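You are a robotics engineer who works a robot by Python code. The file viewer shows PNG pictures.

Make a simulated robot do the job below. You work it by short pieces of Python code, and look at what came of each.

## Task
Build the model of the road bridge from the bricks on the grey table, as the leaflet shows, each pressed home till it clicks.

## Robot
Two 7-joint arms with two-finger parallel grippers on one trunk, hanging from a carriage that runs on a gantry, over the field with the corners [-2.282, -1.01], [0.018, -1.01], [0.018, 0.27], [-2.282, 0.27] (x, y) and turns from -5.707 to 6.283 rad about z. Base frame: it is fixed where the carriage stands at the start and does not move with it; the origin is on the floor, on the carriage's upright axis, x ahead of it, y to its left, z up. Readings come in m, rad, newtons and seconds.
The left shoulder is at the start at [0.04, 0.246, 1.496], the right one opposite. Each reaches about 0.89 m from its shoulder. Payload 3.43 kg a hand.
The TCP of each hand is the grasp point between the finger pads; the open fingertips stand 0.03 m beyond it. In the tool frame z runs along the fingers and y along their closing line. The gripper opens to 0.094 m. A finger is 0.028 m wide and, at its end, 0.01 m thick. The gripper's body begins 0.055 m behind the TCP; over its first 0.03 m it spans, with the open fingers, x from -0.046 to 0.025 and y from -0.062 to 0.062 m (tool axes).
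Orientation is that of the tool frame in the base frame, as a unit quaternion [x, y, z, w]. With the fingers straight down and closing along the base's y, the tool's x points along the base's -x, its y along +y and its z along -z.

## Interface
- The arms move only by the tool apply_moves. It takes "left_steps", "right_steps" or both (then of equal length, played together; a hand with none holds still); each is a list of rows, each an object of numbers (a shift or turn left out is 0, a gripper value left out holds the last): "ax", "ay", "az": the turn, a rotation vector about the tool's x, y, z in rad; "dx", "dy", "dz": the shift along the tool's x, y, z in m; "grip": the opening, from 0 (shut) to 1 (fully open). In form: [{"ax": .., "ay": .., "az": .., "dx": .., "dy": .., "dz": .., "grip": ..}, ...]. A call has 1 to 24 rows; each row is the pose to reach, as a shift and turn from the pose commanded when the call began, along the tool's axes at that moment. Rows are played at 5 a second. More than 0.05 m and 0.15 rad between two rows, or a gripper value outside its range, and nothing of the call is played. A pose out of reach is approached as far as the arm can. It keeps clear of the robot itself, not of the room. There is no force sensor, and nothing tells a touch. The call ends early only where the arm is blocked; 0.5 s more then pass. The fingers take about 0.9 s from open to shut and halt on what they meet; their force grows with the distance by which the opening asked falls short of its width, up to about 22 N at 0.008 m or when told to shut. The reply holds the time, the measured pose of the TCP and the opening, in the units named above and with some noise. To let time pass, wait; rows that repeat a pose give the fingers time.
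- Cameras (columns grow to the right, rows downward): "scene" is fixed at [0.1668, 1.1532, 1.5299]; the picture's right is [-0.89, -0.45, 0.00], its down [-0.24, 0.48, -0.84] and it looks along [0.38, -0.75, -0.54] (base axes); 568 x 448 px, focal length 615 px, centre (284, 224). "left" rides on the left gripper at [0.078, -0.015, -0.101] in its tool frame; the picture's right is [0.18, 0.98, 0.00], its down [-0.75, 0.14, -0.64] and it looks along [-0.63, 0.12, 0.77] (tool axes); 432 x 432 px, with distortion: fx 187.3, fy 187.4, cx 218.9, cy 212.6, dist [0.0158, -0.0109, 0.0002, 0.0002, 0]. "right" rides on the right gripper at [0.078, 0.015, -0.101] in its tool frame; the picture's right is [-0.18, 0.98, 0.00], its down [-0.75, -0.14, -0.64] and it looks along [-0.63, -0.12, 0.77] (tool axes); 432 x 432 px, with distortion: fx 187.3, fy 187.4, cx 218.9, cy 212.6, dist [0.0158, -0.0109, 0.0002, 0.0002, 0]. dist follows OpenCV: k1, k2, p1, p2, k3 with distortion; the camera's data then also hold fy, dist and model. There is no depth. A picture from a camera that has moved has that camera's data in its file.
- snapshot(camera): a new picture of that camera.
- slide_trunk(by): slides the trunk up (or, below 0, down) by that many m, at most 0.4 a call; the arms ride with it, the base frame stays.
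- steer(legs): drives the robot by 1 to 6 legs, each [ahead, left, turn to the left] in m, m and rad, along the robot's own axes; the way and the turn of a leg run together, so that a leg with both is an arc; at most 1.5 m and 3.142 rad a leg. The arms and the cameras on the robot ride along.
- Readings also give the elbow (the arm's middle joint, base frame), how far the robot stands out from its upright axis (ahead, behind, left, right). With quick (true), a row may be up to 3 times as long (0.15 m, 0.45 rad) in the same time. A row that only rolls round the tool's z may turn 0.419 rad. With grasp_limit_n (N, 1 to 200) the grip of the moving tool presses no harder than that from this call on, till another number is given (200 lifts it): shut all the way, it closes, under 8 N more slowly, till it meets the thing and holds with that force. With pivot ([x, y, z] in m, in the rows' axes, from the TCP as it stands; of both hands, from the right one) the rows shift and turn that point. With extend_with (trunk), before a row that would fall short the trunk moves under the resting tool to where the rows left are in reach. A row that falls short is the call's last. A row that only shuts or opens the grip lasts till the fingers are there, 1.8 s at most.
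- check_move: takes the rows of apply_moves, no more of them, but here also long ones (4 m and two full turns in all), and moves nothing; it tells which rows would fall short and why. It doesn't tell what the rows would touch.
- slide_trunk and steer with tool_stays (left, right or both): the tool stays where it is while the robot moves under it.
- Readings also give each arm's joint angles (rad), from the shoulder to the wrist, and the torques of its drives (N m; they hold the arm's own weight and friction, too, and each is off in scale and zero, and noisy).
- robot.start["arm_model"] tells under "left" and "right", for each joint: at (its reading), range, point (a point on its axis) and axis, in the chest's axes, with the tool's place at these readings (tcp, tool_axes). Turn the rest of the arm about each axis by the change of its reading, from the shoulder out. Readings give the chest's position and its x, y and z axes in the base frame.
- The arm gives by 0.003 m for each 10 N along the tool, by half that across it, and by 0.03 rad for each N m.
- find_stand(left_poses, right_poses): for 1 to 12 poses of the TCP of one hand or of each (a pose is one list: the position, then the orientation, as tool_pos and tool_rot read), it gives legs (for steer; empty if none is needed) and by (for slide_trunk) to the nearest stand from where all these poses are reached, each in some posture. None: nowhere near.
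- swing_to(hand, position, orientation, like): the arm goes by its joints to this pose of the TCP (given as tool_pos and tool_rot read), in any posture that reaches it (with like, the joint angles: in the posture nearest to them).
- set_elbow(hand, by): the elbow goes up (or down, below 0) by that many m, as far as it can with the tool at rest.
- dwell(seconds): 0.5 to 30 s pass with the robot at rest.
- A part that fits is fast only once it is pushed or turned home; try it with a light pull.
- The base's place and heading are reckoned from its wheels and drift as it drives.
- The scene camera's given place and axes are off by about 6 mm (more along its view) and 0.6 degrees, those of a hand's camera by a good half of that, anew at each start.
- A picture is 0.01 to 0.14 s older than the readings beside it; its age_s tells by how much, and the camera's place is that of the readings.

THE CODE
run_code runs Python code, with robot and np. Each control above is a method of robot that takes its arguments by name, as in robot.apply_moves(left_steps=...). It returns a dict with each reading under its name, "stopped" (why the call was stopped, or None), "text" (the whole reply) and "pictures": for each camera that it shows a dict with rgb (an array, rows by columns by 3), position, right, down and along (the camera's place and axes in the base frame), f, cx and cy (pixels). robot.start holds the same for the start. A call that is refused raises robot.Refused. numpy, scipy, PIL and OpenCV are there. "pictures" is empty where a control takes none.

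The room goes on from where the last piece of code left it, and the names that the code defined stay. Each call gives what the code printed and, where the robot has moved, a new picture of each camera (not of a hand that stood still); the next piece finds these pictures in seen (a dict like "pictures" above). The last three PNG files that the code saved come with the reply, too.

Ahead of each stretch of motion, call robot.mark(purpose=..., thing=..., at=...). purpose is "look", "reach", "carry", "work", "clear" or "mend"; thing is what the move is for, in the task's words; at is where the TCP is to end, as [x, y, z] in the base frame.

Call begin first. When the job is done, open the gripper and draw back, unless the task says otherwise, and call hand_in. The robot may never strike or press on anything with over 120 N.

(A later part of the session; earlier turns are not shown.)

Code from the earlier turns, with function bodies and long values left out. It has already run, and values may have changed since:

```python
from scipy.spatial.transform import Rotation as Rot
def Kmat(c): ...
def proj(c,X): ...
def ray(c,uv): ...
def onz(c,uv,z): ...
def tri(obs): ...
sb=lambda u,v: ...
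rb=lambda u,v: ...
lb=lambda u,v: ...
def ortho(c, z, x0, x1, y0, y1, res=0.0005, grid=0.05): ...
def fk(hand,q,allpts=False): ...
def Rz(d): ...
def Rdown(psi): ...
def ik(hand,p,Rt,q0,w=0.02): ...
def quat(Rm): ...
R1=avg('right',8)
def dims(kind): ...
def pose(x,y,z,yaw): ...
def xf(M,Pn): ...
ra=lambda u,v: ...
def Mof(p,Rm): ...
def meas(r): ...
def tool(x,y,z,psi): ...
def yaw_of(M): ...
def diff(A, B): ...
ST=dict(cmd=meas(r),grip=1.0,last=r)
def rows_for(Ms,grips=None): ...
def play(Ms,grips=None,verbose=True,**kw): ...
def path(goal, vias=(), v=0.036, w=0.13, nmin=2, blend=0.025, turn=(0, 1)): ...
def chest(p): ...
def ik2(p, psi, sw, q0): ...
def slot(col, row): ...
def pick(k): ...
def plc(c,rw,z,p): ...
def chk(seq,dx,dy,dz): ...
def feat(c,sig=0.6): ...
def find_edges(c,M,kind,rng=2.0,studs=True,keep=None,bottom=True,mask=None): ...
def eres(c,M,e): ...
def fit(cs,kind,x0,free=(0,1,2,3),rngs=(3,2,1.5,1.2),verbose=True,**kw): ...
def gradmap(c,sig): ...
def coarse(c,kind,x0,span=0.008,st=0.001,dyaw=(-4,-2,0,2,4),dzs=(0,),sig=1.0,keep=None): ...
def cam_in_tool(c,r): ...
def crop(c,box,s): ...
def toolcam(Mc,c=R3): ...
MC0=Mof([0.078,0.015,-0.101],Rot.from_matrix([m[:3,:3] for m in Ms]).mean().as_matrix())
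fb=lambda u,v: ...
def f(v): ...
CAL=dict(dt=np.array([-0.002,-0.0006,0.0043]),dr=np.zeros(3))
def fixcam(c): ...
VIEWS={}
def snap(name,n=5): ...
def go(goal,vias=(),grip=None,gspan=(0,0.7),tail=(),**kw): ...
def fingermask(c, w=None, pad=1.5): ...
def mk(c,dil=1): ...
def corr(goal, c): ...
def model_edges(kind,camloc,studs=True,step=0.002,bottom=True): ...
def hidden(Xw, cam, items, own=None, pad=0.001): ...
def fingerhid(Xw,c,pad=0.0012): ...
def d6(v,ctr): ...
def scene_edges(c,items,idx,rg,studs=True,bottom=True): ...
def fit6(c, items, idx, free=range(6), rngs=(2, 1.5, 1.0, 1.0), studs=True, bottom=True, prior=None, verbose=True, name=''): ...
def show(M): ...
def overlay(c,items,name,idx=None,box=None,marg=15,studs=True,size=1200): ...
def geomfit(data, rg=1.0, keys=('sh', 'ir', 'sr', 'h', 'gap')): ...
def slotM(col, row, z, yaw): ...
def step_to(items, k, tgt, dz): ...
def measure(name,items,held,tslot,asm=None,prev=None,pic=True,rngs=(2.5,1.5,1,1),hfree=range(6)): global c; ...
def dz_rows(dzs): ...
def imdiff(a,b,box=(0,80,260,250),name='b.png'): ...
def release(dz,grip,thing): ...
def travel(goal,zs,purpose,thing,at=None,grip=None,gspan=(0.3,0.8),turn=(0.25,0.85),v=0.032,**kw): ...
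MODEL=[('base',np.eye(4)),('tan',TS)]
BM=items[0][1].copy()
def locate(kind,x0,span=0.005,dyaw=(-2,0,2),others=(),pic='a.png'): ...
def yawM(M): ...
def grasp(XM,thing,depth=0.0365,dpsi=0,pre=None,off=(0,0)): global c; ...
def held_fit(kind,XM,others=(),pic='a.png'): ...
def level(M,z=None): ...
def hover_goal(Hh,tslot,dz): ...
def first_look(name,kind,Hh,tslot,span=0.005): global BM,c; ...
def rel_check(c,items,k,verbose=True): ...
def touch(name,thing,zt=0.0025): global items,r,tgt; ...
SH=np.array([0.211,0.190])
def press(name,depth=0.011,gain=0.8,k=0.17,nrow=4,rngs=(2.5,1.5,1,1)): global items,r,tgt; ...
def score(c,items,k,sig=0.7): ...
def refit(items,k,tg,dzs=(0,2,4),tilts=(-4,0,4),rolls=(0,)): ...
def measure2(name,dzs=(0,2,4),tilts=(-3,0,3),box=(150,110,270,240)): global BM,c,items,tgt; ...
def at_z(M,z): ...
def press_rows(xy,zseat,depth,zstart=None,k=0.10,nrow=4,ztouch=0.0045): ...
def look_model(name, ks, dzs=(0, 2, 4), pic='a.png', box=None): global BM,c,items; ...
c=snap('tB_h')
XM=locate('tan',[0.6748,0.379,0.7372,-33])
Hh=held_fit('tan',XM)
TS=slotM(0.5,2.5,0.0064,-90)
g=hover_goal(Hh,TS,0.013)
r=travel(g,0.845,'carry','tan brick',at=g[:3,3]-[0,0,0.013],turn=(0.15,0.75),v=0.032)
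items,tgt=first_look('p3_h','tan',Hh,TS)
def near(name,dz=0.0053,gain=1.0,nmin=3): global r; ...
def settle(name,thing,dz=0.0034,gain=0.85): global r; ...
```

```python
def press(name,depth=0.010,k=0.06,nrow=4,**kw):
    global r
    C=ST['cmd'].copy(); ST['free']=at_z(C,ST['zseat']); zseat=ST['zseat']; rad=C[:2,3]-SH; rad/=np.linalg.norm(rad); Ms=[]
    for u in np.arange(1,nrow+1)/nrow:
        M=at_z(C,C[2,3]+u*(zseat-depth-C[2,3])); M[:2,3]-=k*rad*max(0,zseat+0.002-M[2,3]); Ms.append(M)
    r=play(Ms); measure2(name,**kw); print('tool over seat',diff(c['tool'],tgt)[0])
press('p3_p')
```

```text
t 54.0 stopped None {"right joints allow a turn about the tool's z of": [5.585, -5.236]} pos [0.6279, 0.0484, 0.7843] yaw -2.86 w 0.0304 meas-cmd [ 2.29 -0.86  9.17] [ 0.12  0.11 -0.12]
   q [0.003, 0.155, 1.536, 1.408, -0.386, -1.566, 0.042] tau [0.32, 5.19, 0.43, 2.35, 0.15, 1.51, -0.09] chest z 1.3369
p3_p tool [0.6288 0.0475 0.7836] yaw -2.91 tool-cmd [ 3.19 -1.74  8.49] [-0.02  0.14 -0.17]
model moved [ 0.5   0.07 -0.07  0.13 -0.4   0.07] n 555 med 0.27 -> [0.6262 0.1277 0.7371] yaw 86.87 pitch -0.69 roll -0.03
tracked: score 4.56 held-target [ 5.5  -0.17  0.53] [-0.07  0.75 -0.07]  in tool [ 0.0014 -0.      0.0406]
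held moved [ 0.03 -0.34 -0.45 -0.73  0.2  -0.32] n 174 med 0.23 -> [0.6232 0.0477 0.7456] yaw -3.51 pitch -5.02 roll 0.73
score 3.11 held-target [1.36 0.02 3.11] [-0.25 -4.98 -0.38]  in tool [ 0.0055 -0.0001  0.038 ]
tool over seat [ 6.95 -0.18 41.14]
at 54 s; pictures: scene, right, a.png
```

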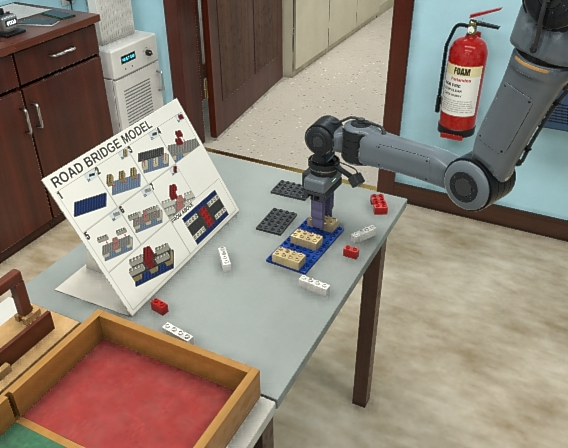

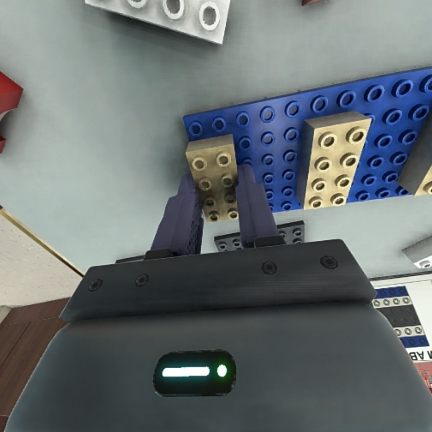

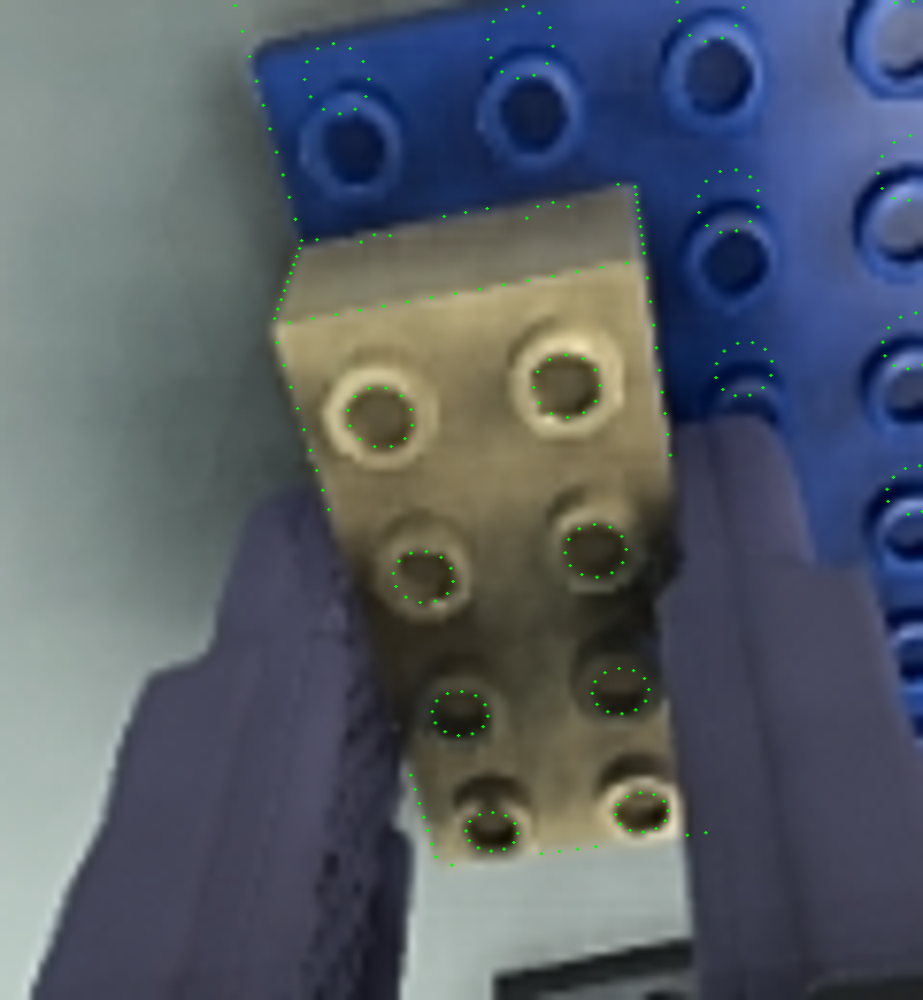

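```python
def fit_model(c,its,asm,span=0.006,dzs=(-3,-1.5,0,1.5,3),das=(-1,0,1),name='model'):
    its=list(its); Xs=[];Ts=[]
    for k in asm:
        kd,M=its[k]; Pn,Tn,Ty=model_edges(kd,xf(np.linalg.inv(M),c['position'][None])[0],studs=True); Xw=xf(M,Pn)
        ok=~(hidden(Xw,c['position'],its,k)|fingerhid(Xw,c,0.004)); Xs.append(Xw[ok]); Ts.append(Tn[ok]@M[:3,:3].T)
    Xw=np.vstack(Xs);Tw=np.vstack(Ts); U=proj(c,Xw); ok=(U.min(1)>8)&(U.max(1)<424); Xw=Xw[ok];Tw=Tw[ok]
    t=proj(c,Xw+Tw*1e-4)-proj(c,Xw); t/=np.linalg.norm(t,axis=1)[:,None]+1e-12; N=np.c_[-t[:,1],t[:,0]]
    gx,gy=gradmap(c,0.8); best=(-1,None); ctr=c['tool'][:3,3]
    for da in das:
      for dz in dzs:
        for dx in np.arange(-span,span+1e-9,0.001)*1000:
          for dy in np.arange(-span,span+1e-9,0.001)*1000:
            D=d6([dx,dy,dz,0,0,da],ctr); U=np.rint(proj(c,xf(D,Xw))).astype(int).clip(0,431)
            sc=np.mean(np.sqrt(np.linalg.norm(gx[U[:,1],U[:,0]]*N[:,:1]+gy[U[:,1],U[:,0]]*N[:,1:],axis=1)))
            if sc>best[0]: best=(sc,D,(dx,dy,dz,da))
    for k in asm: its[k]=(its[k][0],best[1]@its[k][1])
    its,_=fit6(c,its,asm,studs=True,rngs=(2,1.5),verbose=False)
    its,_=fit6(c,its,asm,studs='all',rngs=(1.2,1,1),name=name+' coarse %s'%np.round(best[2],1))
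    return its
def measure2(name,dzs=(0,2,4),tilts=(-3,0,3),box=(130,100,300,240),new=True,span=0.006):
    global c,items,tgt,BM
    prev=c
    if new: c=snap(name)
    n=len(items)-1; asm=list(range(n)); B0=level(BM)
    its=[(k,B0@M) for k,M in MODEL]+[(items[n][0],c['tool']@np.linalg.inv(prev['tool'])@items[n][1])]
    its=fit_model(c,its,asm,span); tgt=its[0][1]@TS; BM=its[0][1].copy()
    a,_=fit6(c,its,[n],studs='all',rngs=(1.5,1,1),verbose=False); sa=score(c,a,n)
    print('tracked: score %.2f'%sa,'held-target',*diff(a[n][1],tgt),' in tool',(np.linalg.inv(c['tool'])@a[n][1])[:3,3].round(4))
    if dzs:
        b=refit(its,n,tgt,dzs,tilts)
        if score(c,b,n)>sa: a=b
    items=a
    overlay(c,items,'a.png',box=box,size=1100)
measure2('p3_p',new=False); print('tool over seat',diff(c['tool'],tgt)[0])
```

```text
model coarse [ 5.  -1.   1.5  0. ] moved [-0.   -0.04  0.03 -0.09 -0.03 -0.02] n 1379 med 0.11 -> [0.6318 0.1274 0.7367] yaw 86.99 pitch -0.53 roll 0.35
tracked: score 4.58 held-target [-0.18  0.01  0.56] [ 0.02  0.23 -0.2 ]  in tool [ 0.0012 -0.0001  0.0407]
held moved [ 0.01  0.01 -0.09 -0.02  0.04  0.04] n 295 med 0.10 -> [0.6274 0.0476 0.7429] yaw -3.18 pitch 0.61 roll 0.71
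score 4.70 held-target [-0.2   0.08  0.6 ] [ 0.2   0.25 -0.18]  in tool [ 0.0013 -0.      0.0407]
tool over seat [1.160e+00 4.000e-02 4.128e+01]
at 54 s; pictures: a.png
```

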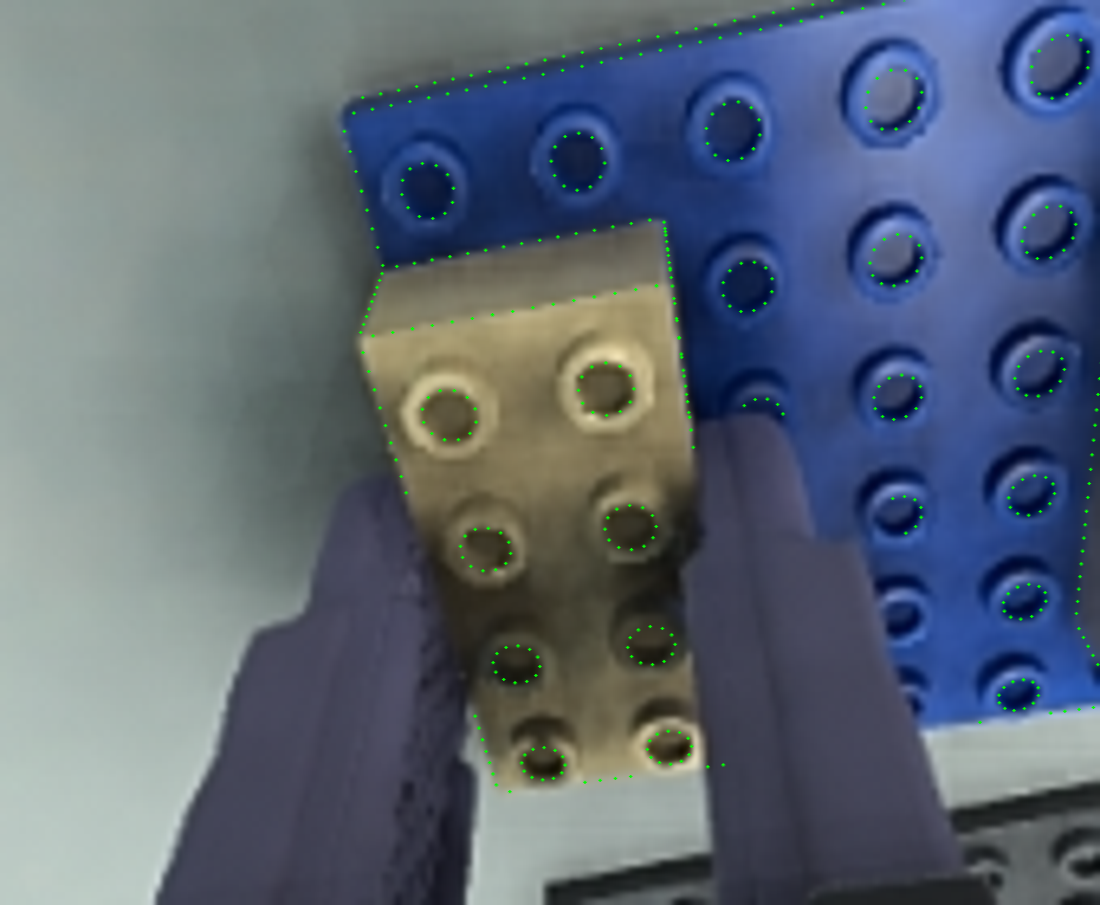

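```python
def pull(name,up=0.003,**kw):
    global r
    F=ST['free']; z0=ST['cmd'][2,3]; z1=F[2,3]+up
    r=play([at_z(F,z0+(z1-z0)*0.55),at_z(F,z1)]); measure2(name,dzs=(),**kw)
pull('p3_f')
cR1=fixcam(R1); cR1['w']=0.094
cs=c
for nm,x0 in (('g1',[0.722,0.078,0.7365,-87]),('g2',[0.745,-0.065,0.7365,1])):
    c=cR1; print(nm); XM=locate('g',x0,span=0.012,dyaw=(-4,-2,0,2,4),pic='b.png' if nm=='g1' else None)
c=cR1; locate('base',[0.626,0.132,0.7365,87.4],pic=None)
c=VIEWS['p3_h']; XG1=locate('g',[0.722,0.078,0.7365,-87],span=0.012,dyaw=(-4,-2,0,2,4),pic='c.png')
c=cs
```

```text
t 54.8 stopped None {"right joints allow a turn about the tool's z of": [5.585, -5.061]} pos [0.6255, 0.0493, 0.7875] yaw -2.86 w 0.0304 meas-cmd [-0.79  0.27 -0.63] [ 0.    0.11 -0.12]
   q [0.005, 0.152, 1.534, 1.421, -0.384, -1.574, 0.044] tau [1.8, 12.75, 0.41, 9.56, 0.0, -0.14, -0.12] chest z 1.3364
p3_f tool [0.6264 0.0497 0.7872] yaw -2.89 tool-cmd [ 0.07  0.7  -0.9 ] [-0.09  0.22 -0.15]
model coarse [-2.  3.  3.  0.] moved [-0.01 -0.03  0.03 -0.08 -0.02 -0.03] n 1370 med 0.11 -> [0.6292 0.1296 0.7402] yaw 87.01 pitch -0.44 roll 0.49
tracked: score 4.56 held-target [-0.11 -0.04  0.41] [-0.07  0.16 -0.23]  in tool [ 0.0012 -0.0001  0.0408]
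g1
g moved [ 0.75  0.05  0.52  0.99 -3.08  0.52] n 762 med 0.20 -> [0.7283 0.0748 0.7357] yaw -87.12 pitch 0.86 roll 3.13
g2
g moved [-2.55  2.12  3.88 -0.72  1.22 -0.58] n 754 med 0.22 -> [0.7501 -0.0623 0.7473] yaw 1.62 pitch 1.24 roll -0.68
base moved [ 0.09 -0.41 -0.25  0.22 -0.07  0.18] n 2289 med 0.23 -> [0.6261 0.1318 0.7346] yaw 87.61 pitch -0.23 roll -0.06
g moved [ 0.27 -0.04  0.15  0.42 -0.59  0.12] n 190 med 0.19 -> [0.7315 0.0743 0.7361] yaw -87.90 pitch 0.40 roll 0.61
at 55 s; pictures: scene, a.png, b.png, c.png
```

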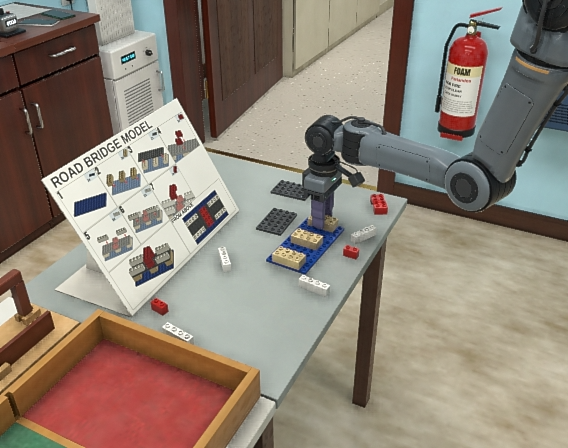

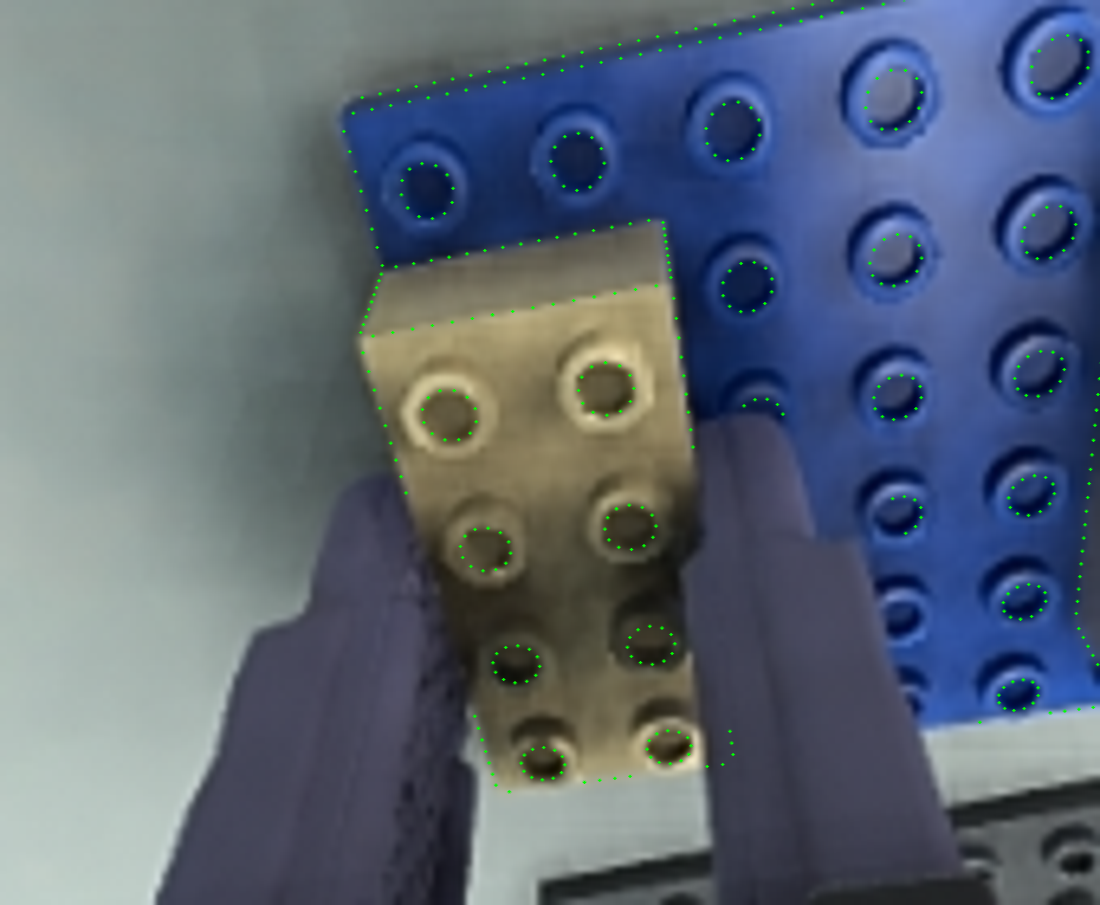

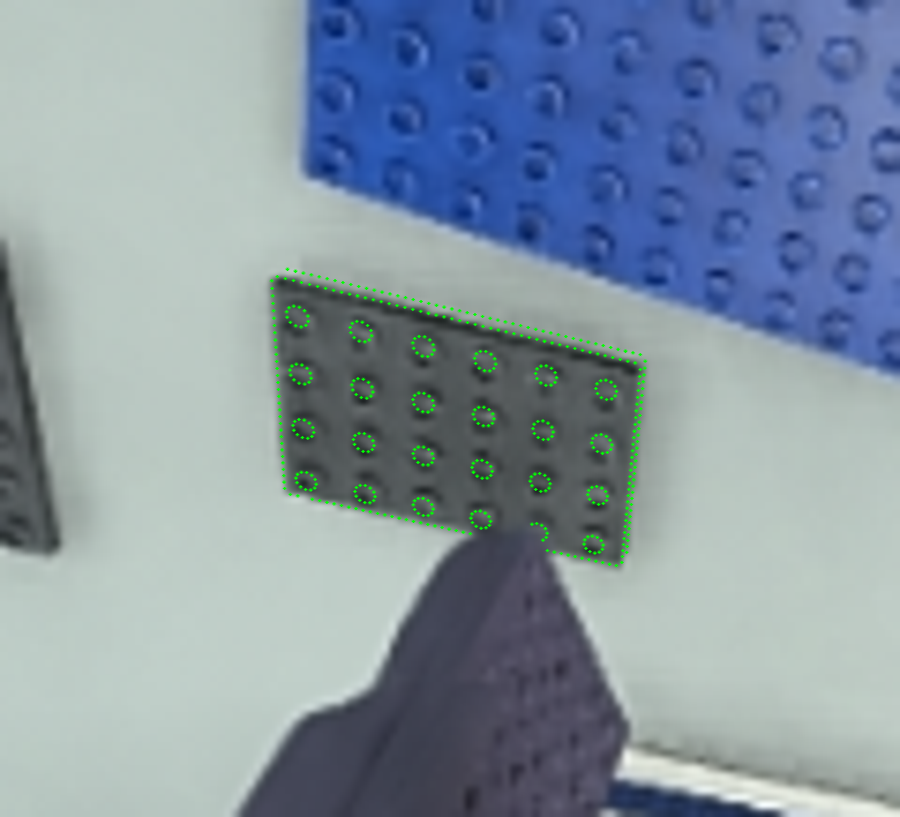

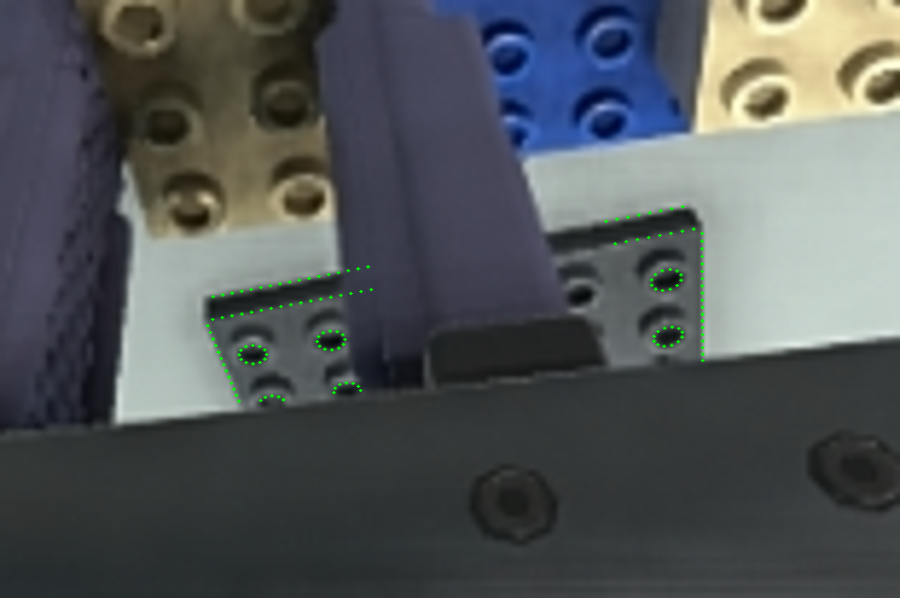

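```python
MODEL.append(('tan',TS))
r=release(-0.0038,0.45,'tan brick')
r=travel(tool(0.731,0.0745,0.805,-87.7),0.838,'reach','grey plate',at=[0.731,0.0745,0.77],grip=0.81,turn=(0.25,0.95),v=0.02)
c=snap('g1_h')
XM=locate('g',[0.731,0.0745,0.7365,-87.7])
its=fit_model(c,[(k,level(BM,0.737)@M) for k,M in MODEL],[0,1,2,3]); BM=its[0][1].copy()
overlay(c,its,'b.png')
```

```text
t 55.7 stopped None {"right joints allow a turn about the tool's z of": [5.585, -5.236]} pos [0.6258, 0.0502, 0.7839] yaw -2.86 w 0.0425 meas-cmd [-0.49  1.17 -0.43] [ 0.    0.11 -0.12]
   q [0.003, 0.154, 1.531, 1.412, -0.382, -1.566, 0.045] tau [1.3, 12.24, 0.67, 9.48, -0.06, -0.09, -0.14] chest z 1.3366
t 59.7 stopped None {"right joints allow a turn about the tool's z of": [3.84, -6.283]} pos [0.7307, 0.073, 0.8054] yaw -87.73 w 0.0765 meas-cmd [-0.3 -1.5  0.4] [ 0.24  0.25 -0.03]
   q [0.141, 0.442, 1.302, 1.049, 0.344, -1.511, 1.0] tau [4.37, 16.24, -0.07, 9.89, -0.04, -0.02, -0.16] chest z 1.3366
g1_h tool [0.7294 0.0745 0.8051] yaw -87.73 tool-cmd [-1.6  -0.05  0.06] [ 0.27  0.17 -0.03]
g moved [-0.02 -0.94 -0.25  0.49 -0.6  -0.03] n 816 med 0.10 -> [0.7302 0.0735 0.7372] yaw -87.95 pitch 0.47 roll 0.61
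model coarse [-2.  0.  0.  0.] moved [-0.01 -0.   -0.03 -0.    0.   -0.  ] n 1606 med 0.10 -> [0.6274 0.1294 0.7366] yaw 86.90 pitch -0.40 roll -0.37
at 60 s; pictures: scene, right, a.png, b.png
```

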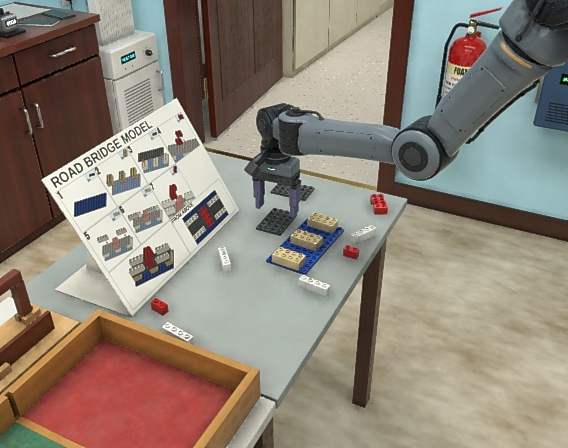

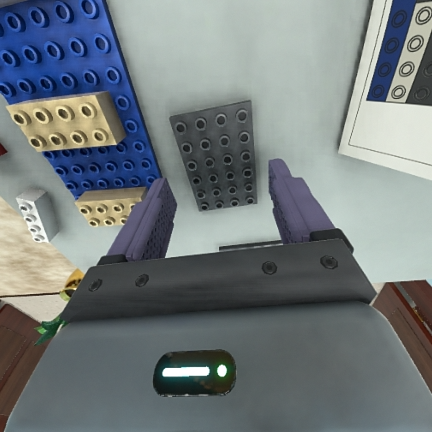

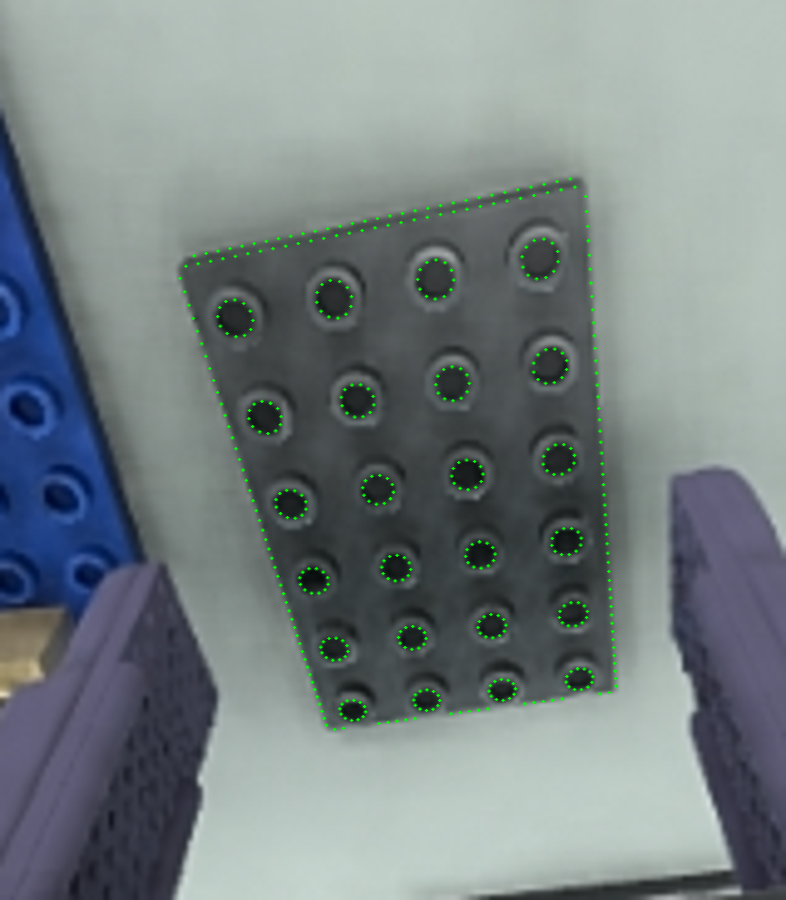

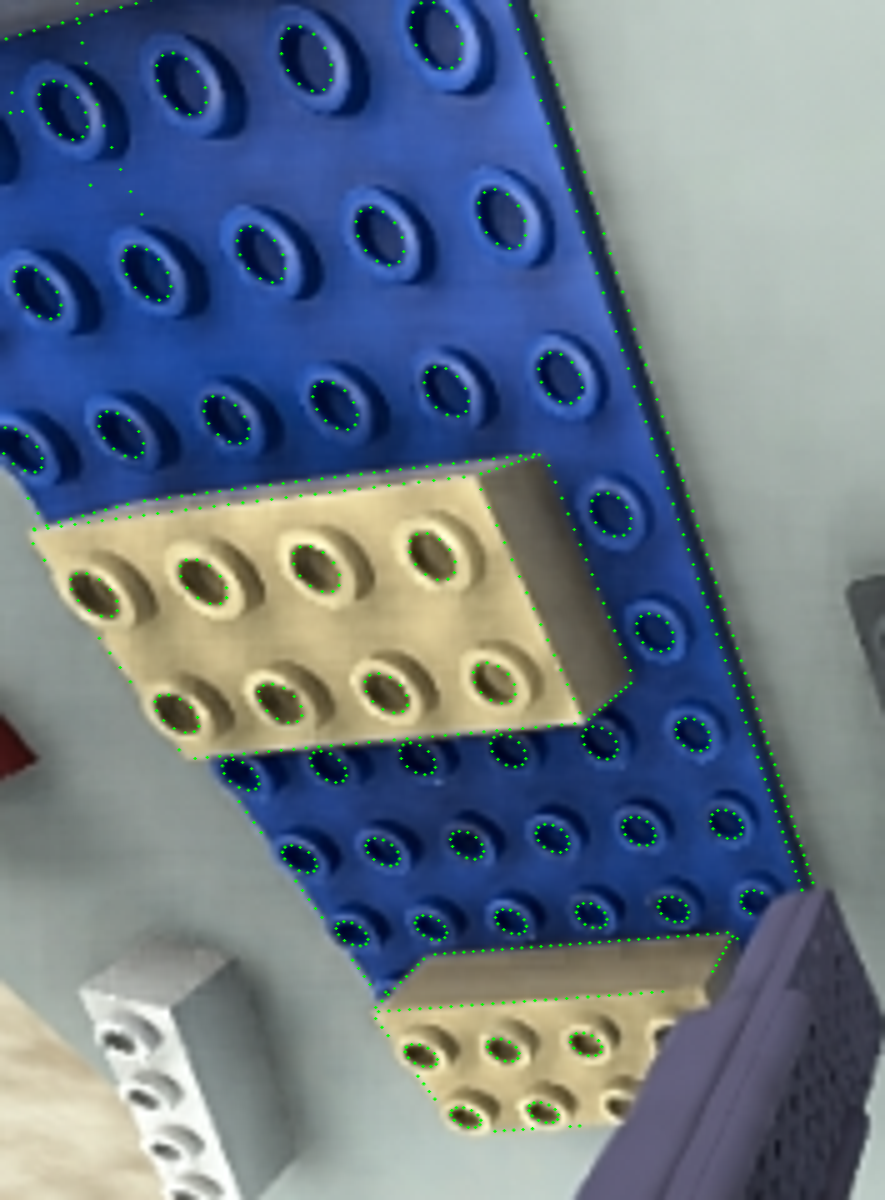

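```python
Rc=Rot.from_rotvec(np.radians([0.42,-0.35,0])).as_matrix(); cam0=MC0[:3,3]+CAL['dt']; tip=np.array([0,0,0.03])
CAL['dr']=np.radians([0.42,-0.35,0]); CAL['dt']=tip+Rc@(cam0-tip)-MC0[:3,3]; print(CAL)
c=fixcam(c); VIEWS['g1_h']=c
XM=locate('g',[0.7302,0.0735,0.737,-87.9],span=0.002,dyaw=(0,),pic=None)
its=fit_model(c,[(k,level(BM,0.737)@M) for k,M in MODEL],[0,1,2,3],span=0.002,das=(0,)); BM=its[0][1].copy()
r=grasp(XM,'grey plate',depth=0.0328,pre=0.79,off=(0.002,0))
Hh=held_fit('g',XM)
```

```text
{'dt': array([-0.00122779,  0.00032666,  0.00487557]), 'dr': array([ 0.00733038, -0.00610865,  0.        ])}
g moved [-0.    0.07  0.17  0.13 -0.2   0.02] n 816 med 0.10 -> [0.7299 0.0733 0.7372] yaw -87.95 pitch 0.13 roll 0.21
model coarse [0. 0. 0. 0.] moved [-0.02 -0.   -0.03 -0.01  0.   -0.  ] n 1605 med 0.10 -> [0.6272 0.1292 0.7370] yaw 86.90 pitch -0.01 roll 0.01
t 61.8 stopped None {"right joints allow a turn about the tool's z of": [3.665, -6.283]} pos [0.7309, 0.0712, 0.7709] yaw -87.73 w 0.0629 meas-cmd [-0.65 -0.11  0.97] [ 0.12 -0.16  0.19]
   q [0.164, 0.461, 1.335, 0.918, 0.319, -1.388, 0.998] tau [5.06, 17.16, -0.49, 9.12, -0.07, 0.02, -0.11] chest z 1.3366
g_29 tool [0.7297 0.0713 0.7691] yaw -87.66 tool-cmd [-1.86  0.02 -0.86] [ 0.32 -0.17  0.26]
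held moved [-0.03 -0.07 -0.13 -0.1   0.03 -0.  ] n 783 med 0.10 -> [0.7295 0.0722 0.7359] yaw -87.70 pitch 0.03 roll 0.17
in tool [ 0.0008 -0.0003  0.0332]
at 62 s; pictures: scene, right, a.png
```

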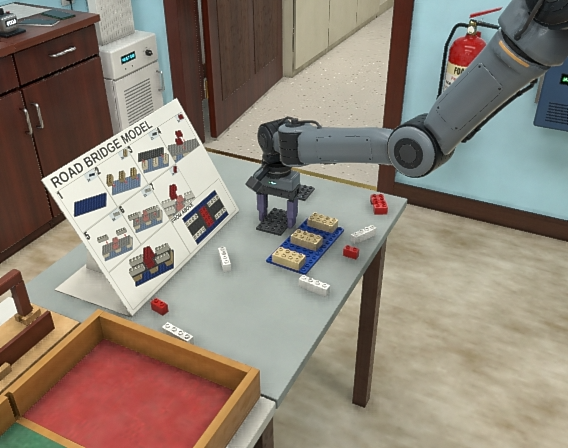

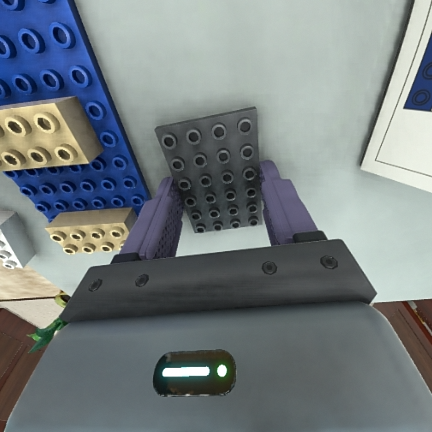

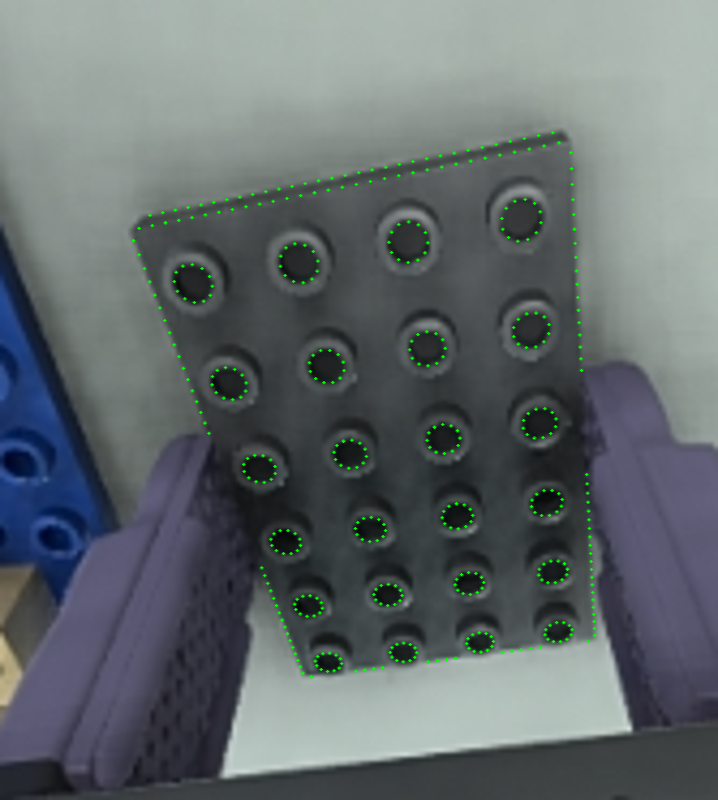

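```python
def first_look(name,kind,Hh,tslot,span=0.006):
    global c,BM
    c=snap(name); B0=level(BM,0.737)
    its=[(k,B0@M) for k,M in MODEL]+[(kind,c['tool']@Hh)]; n=len(MODEL)
    its=fit_model(c,its,list(range(n)),span)
    its,_=fit6(c,its,[n],studs='all',rngs=(1.5,1,1),name='held')
    tg=its[0][1]@tslot; BM=its[0][1].copy()
    print('held-target',*diff(its[n][1],tg),' in tool',(np.linalg.inv(c['tool'])@its[n][1])[:3,3].round(4))
    overlay(c,its,'b.png')
    return its,tg
def hover_goal(Hh,tslot,dz):
    Tg=level(BM,0.737)@tslot; Tg[2,3]+=dz; Mt=Tg@np.linalg.inv(Hh)
    return tool(*(Tg[:3,3]-Rdown(yaw_of(Mt))@Hh[:3,3]),yaw_of(Mt))
TS=slotM(2.5,2.5,0.0256,180)
g=hover_goal(Hh,TS,0.013)
r=travel(g,0.845,'carry','grey plate',at=g[:3,3]-[0,0,0.013],turn=(0.3,0.8),v=0.024)
items,tgt=first_look('d1_h','g',Hh,TS)
```

```text
t 64.2 stopped None {"right joints allow a turn about the tool's z of": [2.793, -5.585]} pos [0.6252, 0.0809, 0.8082] yaw -93.08 w 0.0629 meas-cmd [ 0.36  0.53 -0.58] [ 0.32 -0.17 -0.03]
   q [0.005, 0.126, 1.29, 1.513, 0.489, -1.642, 0.988] tau [2.66, 12.01, 0.4, 10.01, -0.03, -0.14, -0.12] chest z 1.3366
d1_h tool [0.6241 0.0797 0.8078] yaw -93.17 tool-cmd [-0.77 -0.63 -1.  ] [ 0.28 -0.14 -0.11]
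model coarse [ 0. -2.  0.  0.] moved [-0.02 -0.07 -0.02 -0.05  0.08 -0.01] n 793 med 0.23 -> [0.6274 0.1274 0.7373] yaw 86.92 pitch -0.04 roll -0.12
held moved [-0.03  0.03  0.06  0.14  0.09  0.01] n 776 med 0.11 -> [0.6238 0.0808 0.7747] yaw -93.21 pitch 0.42 roll -0.14
held-target [-0.95  1.33 11.82] [ 0.39  0.24 -0.13]  in tool [ 0.0009 -0.0003  0.0331]
at 64 s; pictures: scene, right, b.png
```

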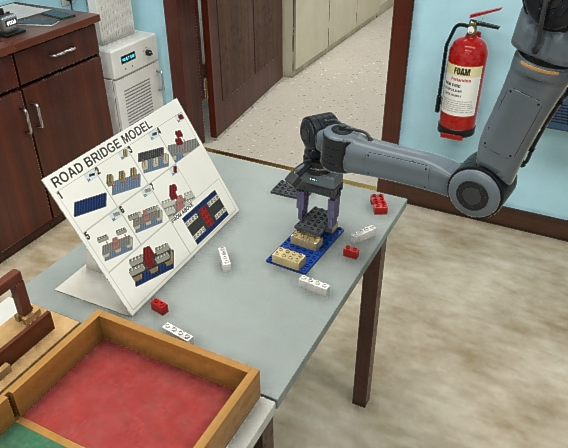

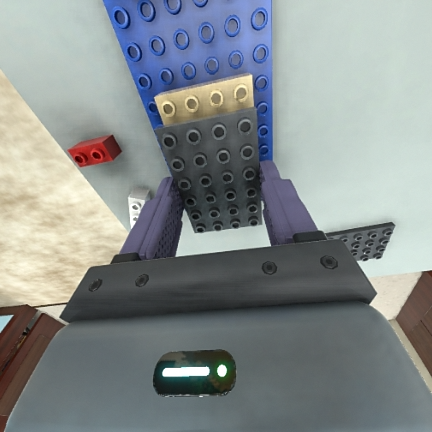

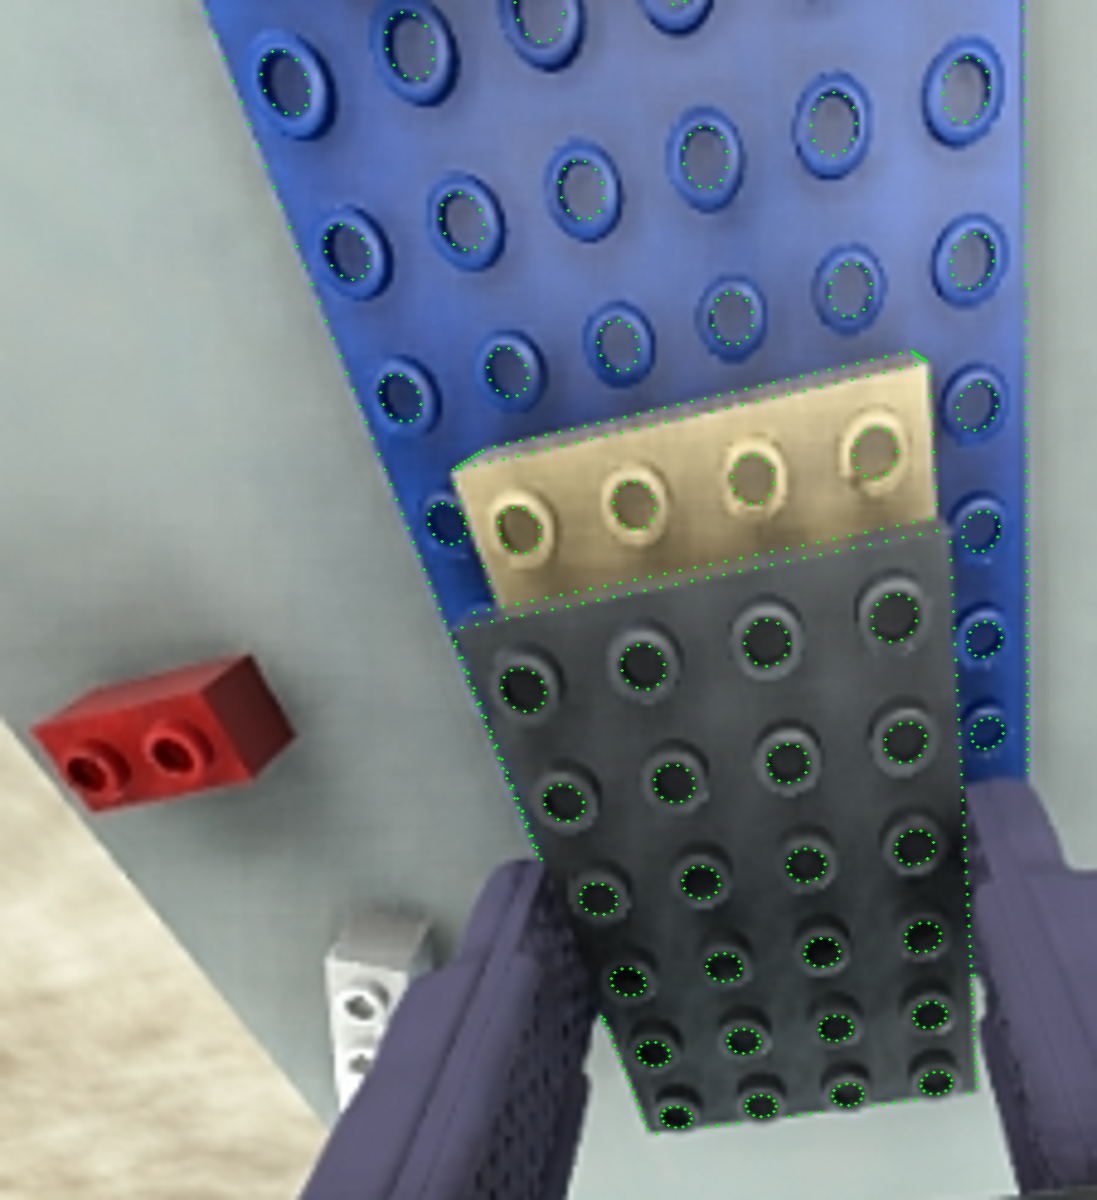

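```python
def shrink(v): 
    n=np.linalg.norm(v); return v*(1-min(0.28,0.9/max(n,1e-6)))
def step_to(items,k,tgt,dz,tilt=0.0,yawgain=0.8):
    Hh=items[k][1]; dp,dr=diff(tgt,Hh); C=ST['cmd']; s=shrink(dp[:2])
    D=d6([s[0],s[1],dp[2]+dz*1000,tilt*dr[0],tilt*dr[1],yawgain*dr[2]],Hh[:3,3]-c['tool'][:3,3]+C[:3,3]); return D@C
def near(name,dz=0.0053,tilt=0.0,nmin=3):
    global r
    r=go(step_to(items,len(items)-1,tgt,dz,tilt),nmin=nmin); measure2(name,dzs=())
def settle(name,thing,dz=0.0033,tilt=0.0):
    global r
    g=step_to(items,len(items)-1,tgt,dz,tilt); C=ST['cmd']; ST['zseat']=g[2,3]-dz
    robot.mark(purpose='work',thing=thing,at=[float(g[0,3]),float(g[1,3]),float(ST['zseat'])])
    r=play([at_z(g,C[2,3]-0.0002),g]); measure2(name,dzs=())
near('d1_n',dz=0.0055,tilt=0.8)
```

```text
t 65.1 stopped None {"right joints allow a turn about the tool's z of": [2.793, -5.585]} pos [0.625, 0.081, 0.803] yaw -93.08 w 0.0629 meas-cmd [-0.41  1.4   0.54] [ 0.06 -0.21 -0.13]
   q [0.007, 0.122, 1.292, 1.503, 0.487, -1.62, 0.986] tau [3.26, 11.02, 0.62, 9.67, -0.08, -0.01, -0.14] chest z 1.3366
d1_n tool [0.6238 0.0796 0.802 ] yaw -93.13 tool-cmd [-1.6   0.02 -0.5 ] [ 0.19 -0.12 -0.18]
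model coarse [0. 1. 0. 0.] moved [-0.04 -0.04 -0.14 -0.    0.12  0.01] n 778 med 0.20 -> [0.6276 0.1286 0.7370] yaw 86.96 pitch -0.23 roll -0.18
tracked: score 4.58 held-target [-1.28 -0.18  6.35] [-0.29  0.03 -0.15]  in tool [ 0.0008 -0.0003  0.0332]
at 65 s; pictures: scene, right, a.png
```

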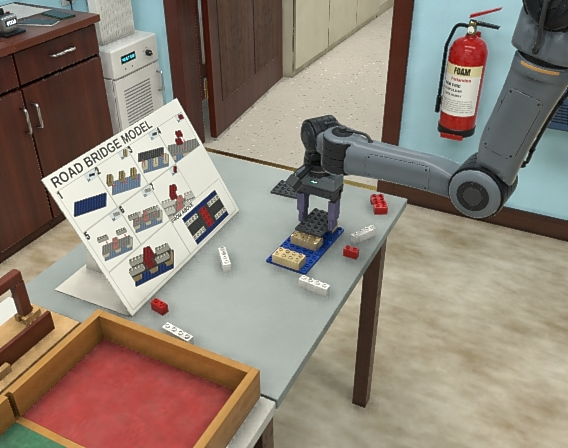

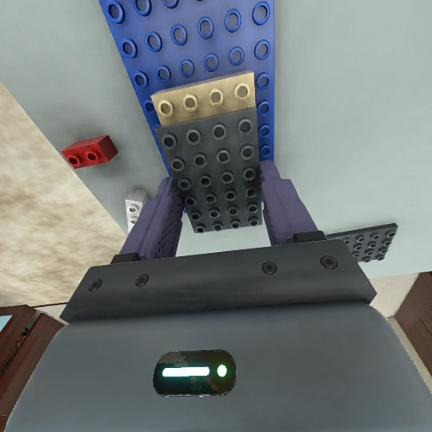

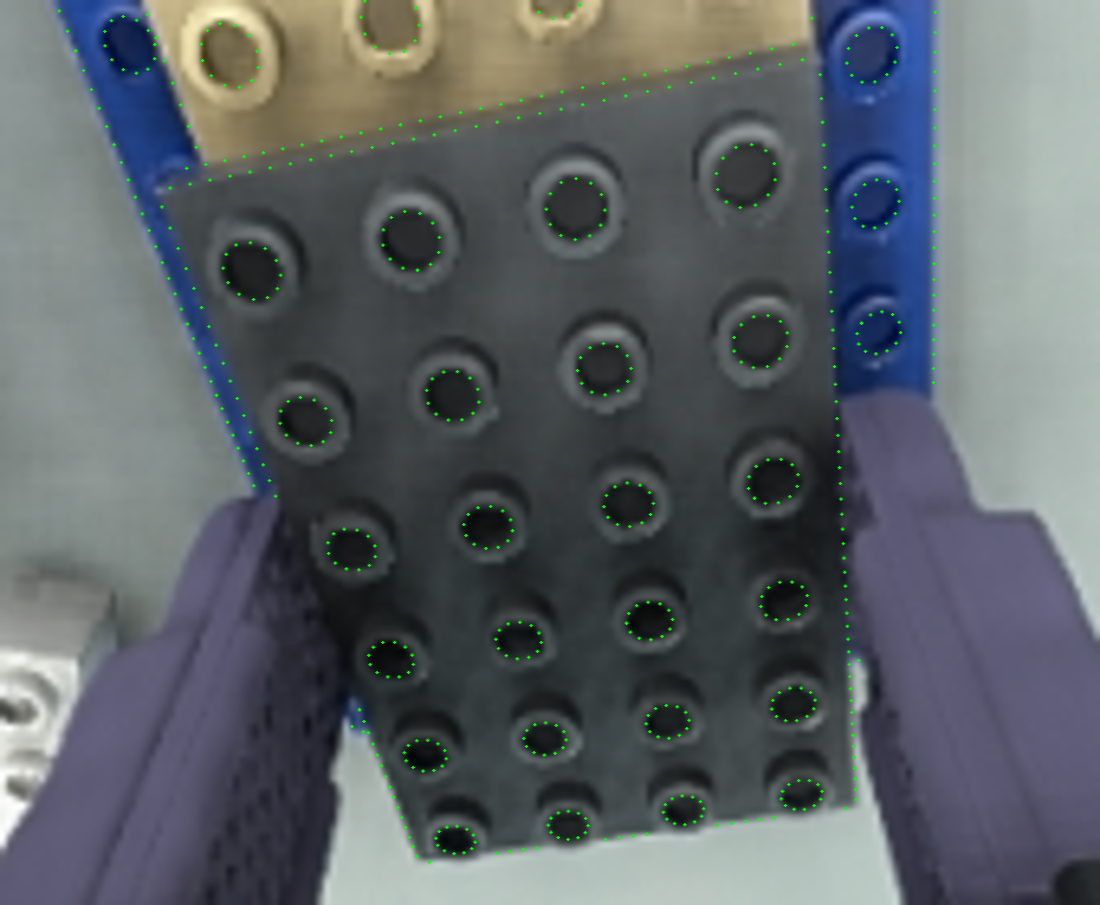

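```python
settle('d1_t','grey plate',dz=0.0036)
```

```text
t 65.8 stopped None {"right joints allow a turn about the tool's z of": [2.967, -5.585]} pos [0.6265, 0.0791, 0.7986] yaw -93.08 w 0.0629 meas-cmd [ 0.17 -0.63 -1.11] [ 0.14 -0.13 -0.25]
   q [0.012, 0.126, 1.297, 1.489, 0.485, -1.611, 0.984] tau [3.17, 11.49, 0.94, 9.72, -0.11, 0.09, -0.17] chest z 1.3366
d1_t tool [0.6259 0.0788 0.7996] yaw -93.17 tool-cmd [-0.42 -0.96 -0.07] [ 0.21 -0.09 -0.34]
model coarse [ 1.  -1.   1.5  0. ] moved [-0.01 -0.06 -0.09 -0.05  0.14  0.03] n 790 med 0.20 -> [0.6286 0.1276 0.7375] yaw 86.76 pitch -0.09 roll -0.24
tracked: score 4.62 held-target [-0.02 -0.07  3.44] [-0.13  0.15  0.03]  in tool [ 0.0008 -0.0003  0.0332]
at 66 s; pictures: scene, a.png
```

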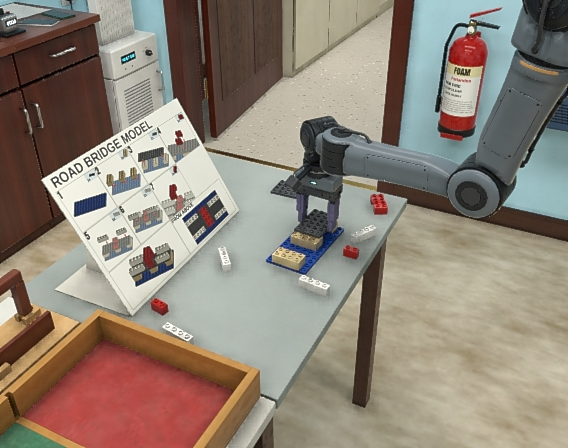

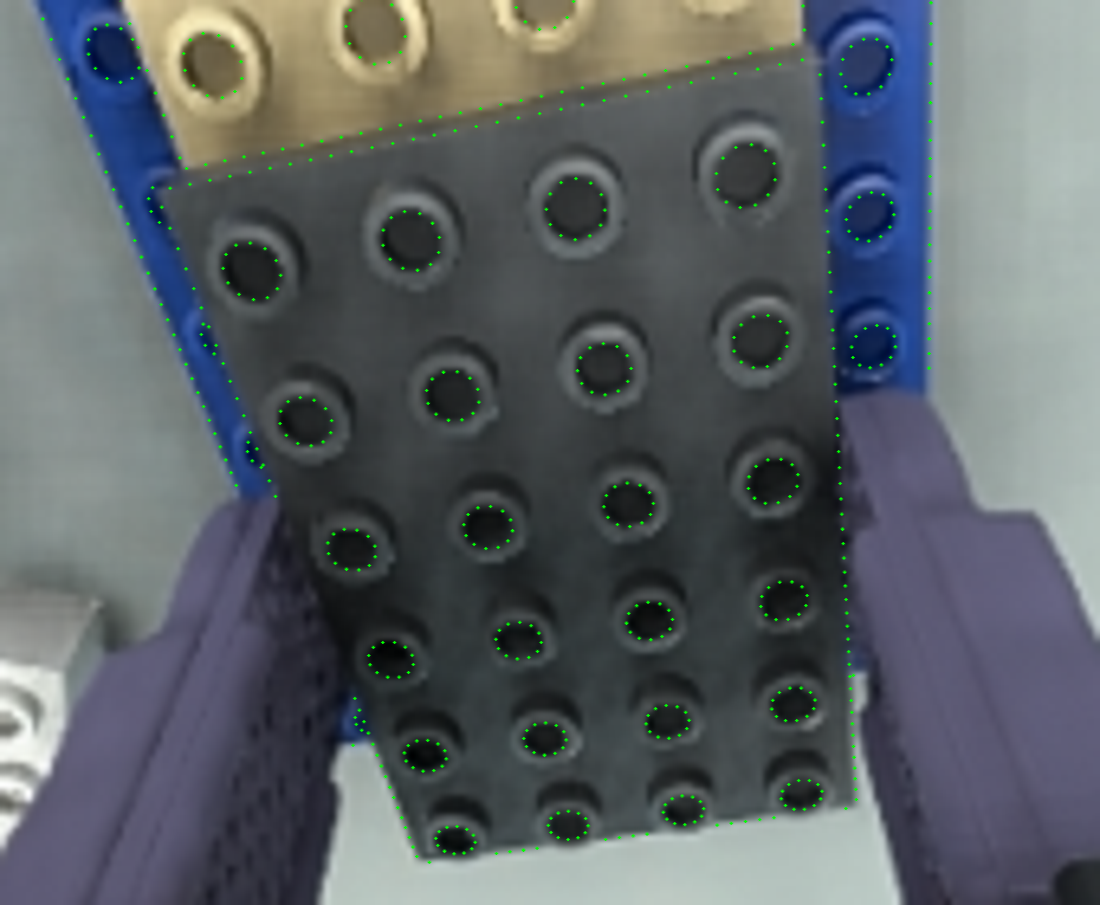

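```python
press('d1_p',depth=0.010,k=0.12,tilts=(-2,0,2))
```

```text
t 66.8 stopped None {"right joints allow a turn about the tool's z of": [4.014, -6.283]} pos [0.6273, 0.0791, 0.7957] yaw -93.08 w 0.0628 meas-cmd [ 2.36 -1.    9.59] [-0.02 -0.12 -0.25]
   q [0.017, 0.126, 1.3, 1.475, 0.485, -1.599, 0.981] tau [1.57, 4.83, 0.41, 1.25, -0.23, 1.13, -0.12] chest z 1.3368
d1_p tool [0.6254 0.0797 0.796 ] yaw -93.30 tool-cmd [ 0.42 -0.39  9.9 ] [ 0.09 -0.05 -0.47]
model coarse [-1.  1.  0.  0.] moved [-0.03 -0.04 -0.12  0.04  0.1  -0.01] n 786 med 0.20 -> [0.6280 0.1285 0.7374] yaw 86.60 pitch -0.22 roll -0.05
tracked: score 4.66 held-target [ 0.   -0.07  0.25] [-0.47 -0.09  0.06]  in tool [ 0.0008 -0.0004  0.0329]
held moved [-0.01 -0.01 -0.06  0.03  0.02 -0.01] n 782 med 0.11 -> [0.6252 0.0804 0.7631] yaw -93.34 pitch -0.25 roll 0.16
score 4.66 held-target [ 0.   -0.07  0.25] [-0.47 -0.09  0.06]  in tool [ 0.0008 -0.0004  0.0329]
tool over seat [ 0.21 -0.8  33.18]
at 67 s; pictures: scene, right, a.png
```

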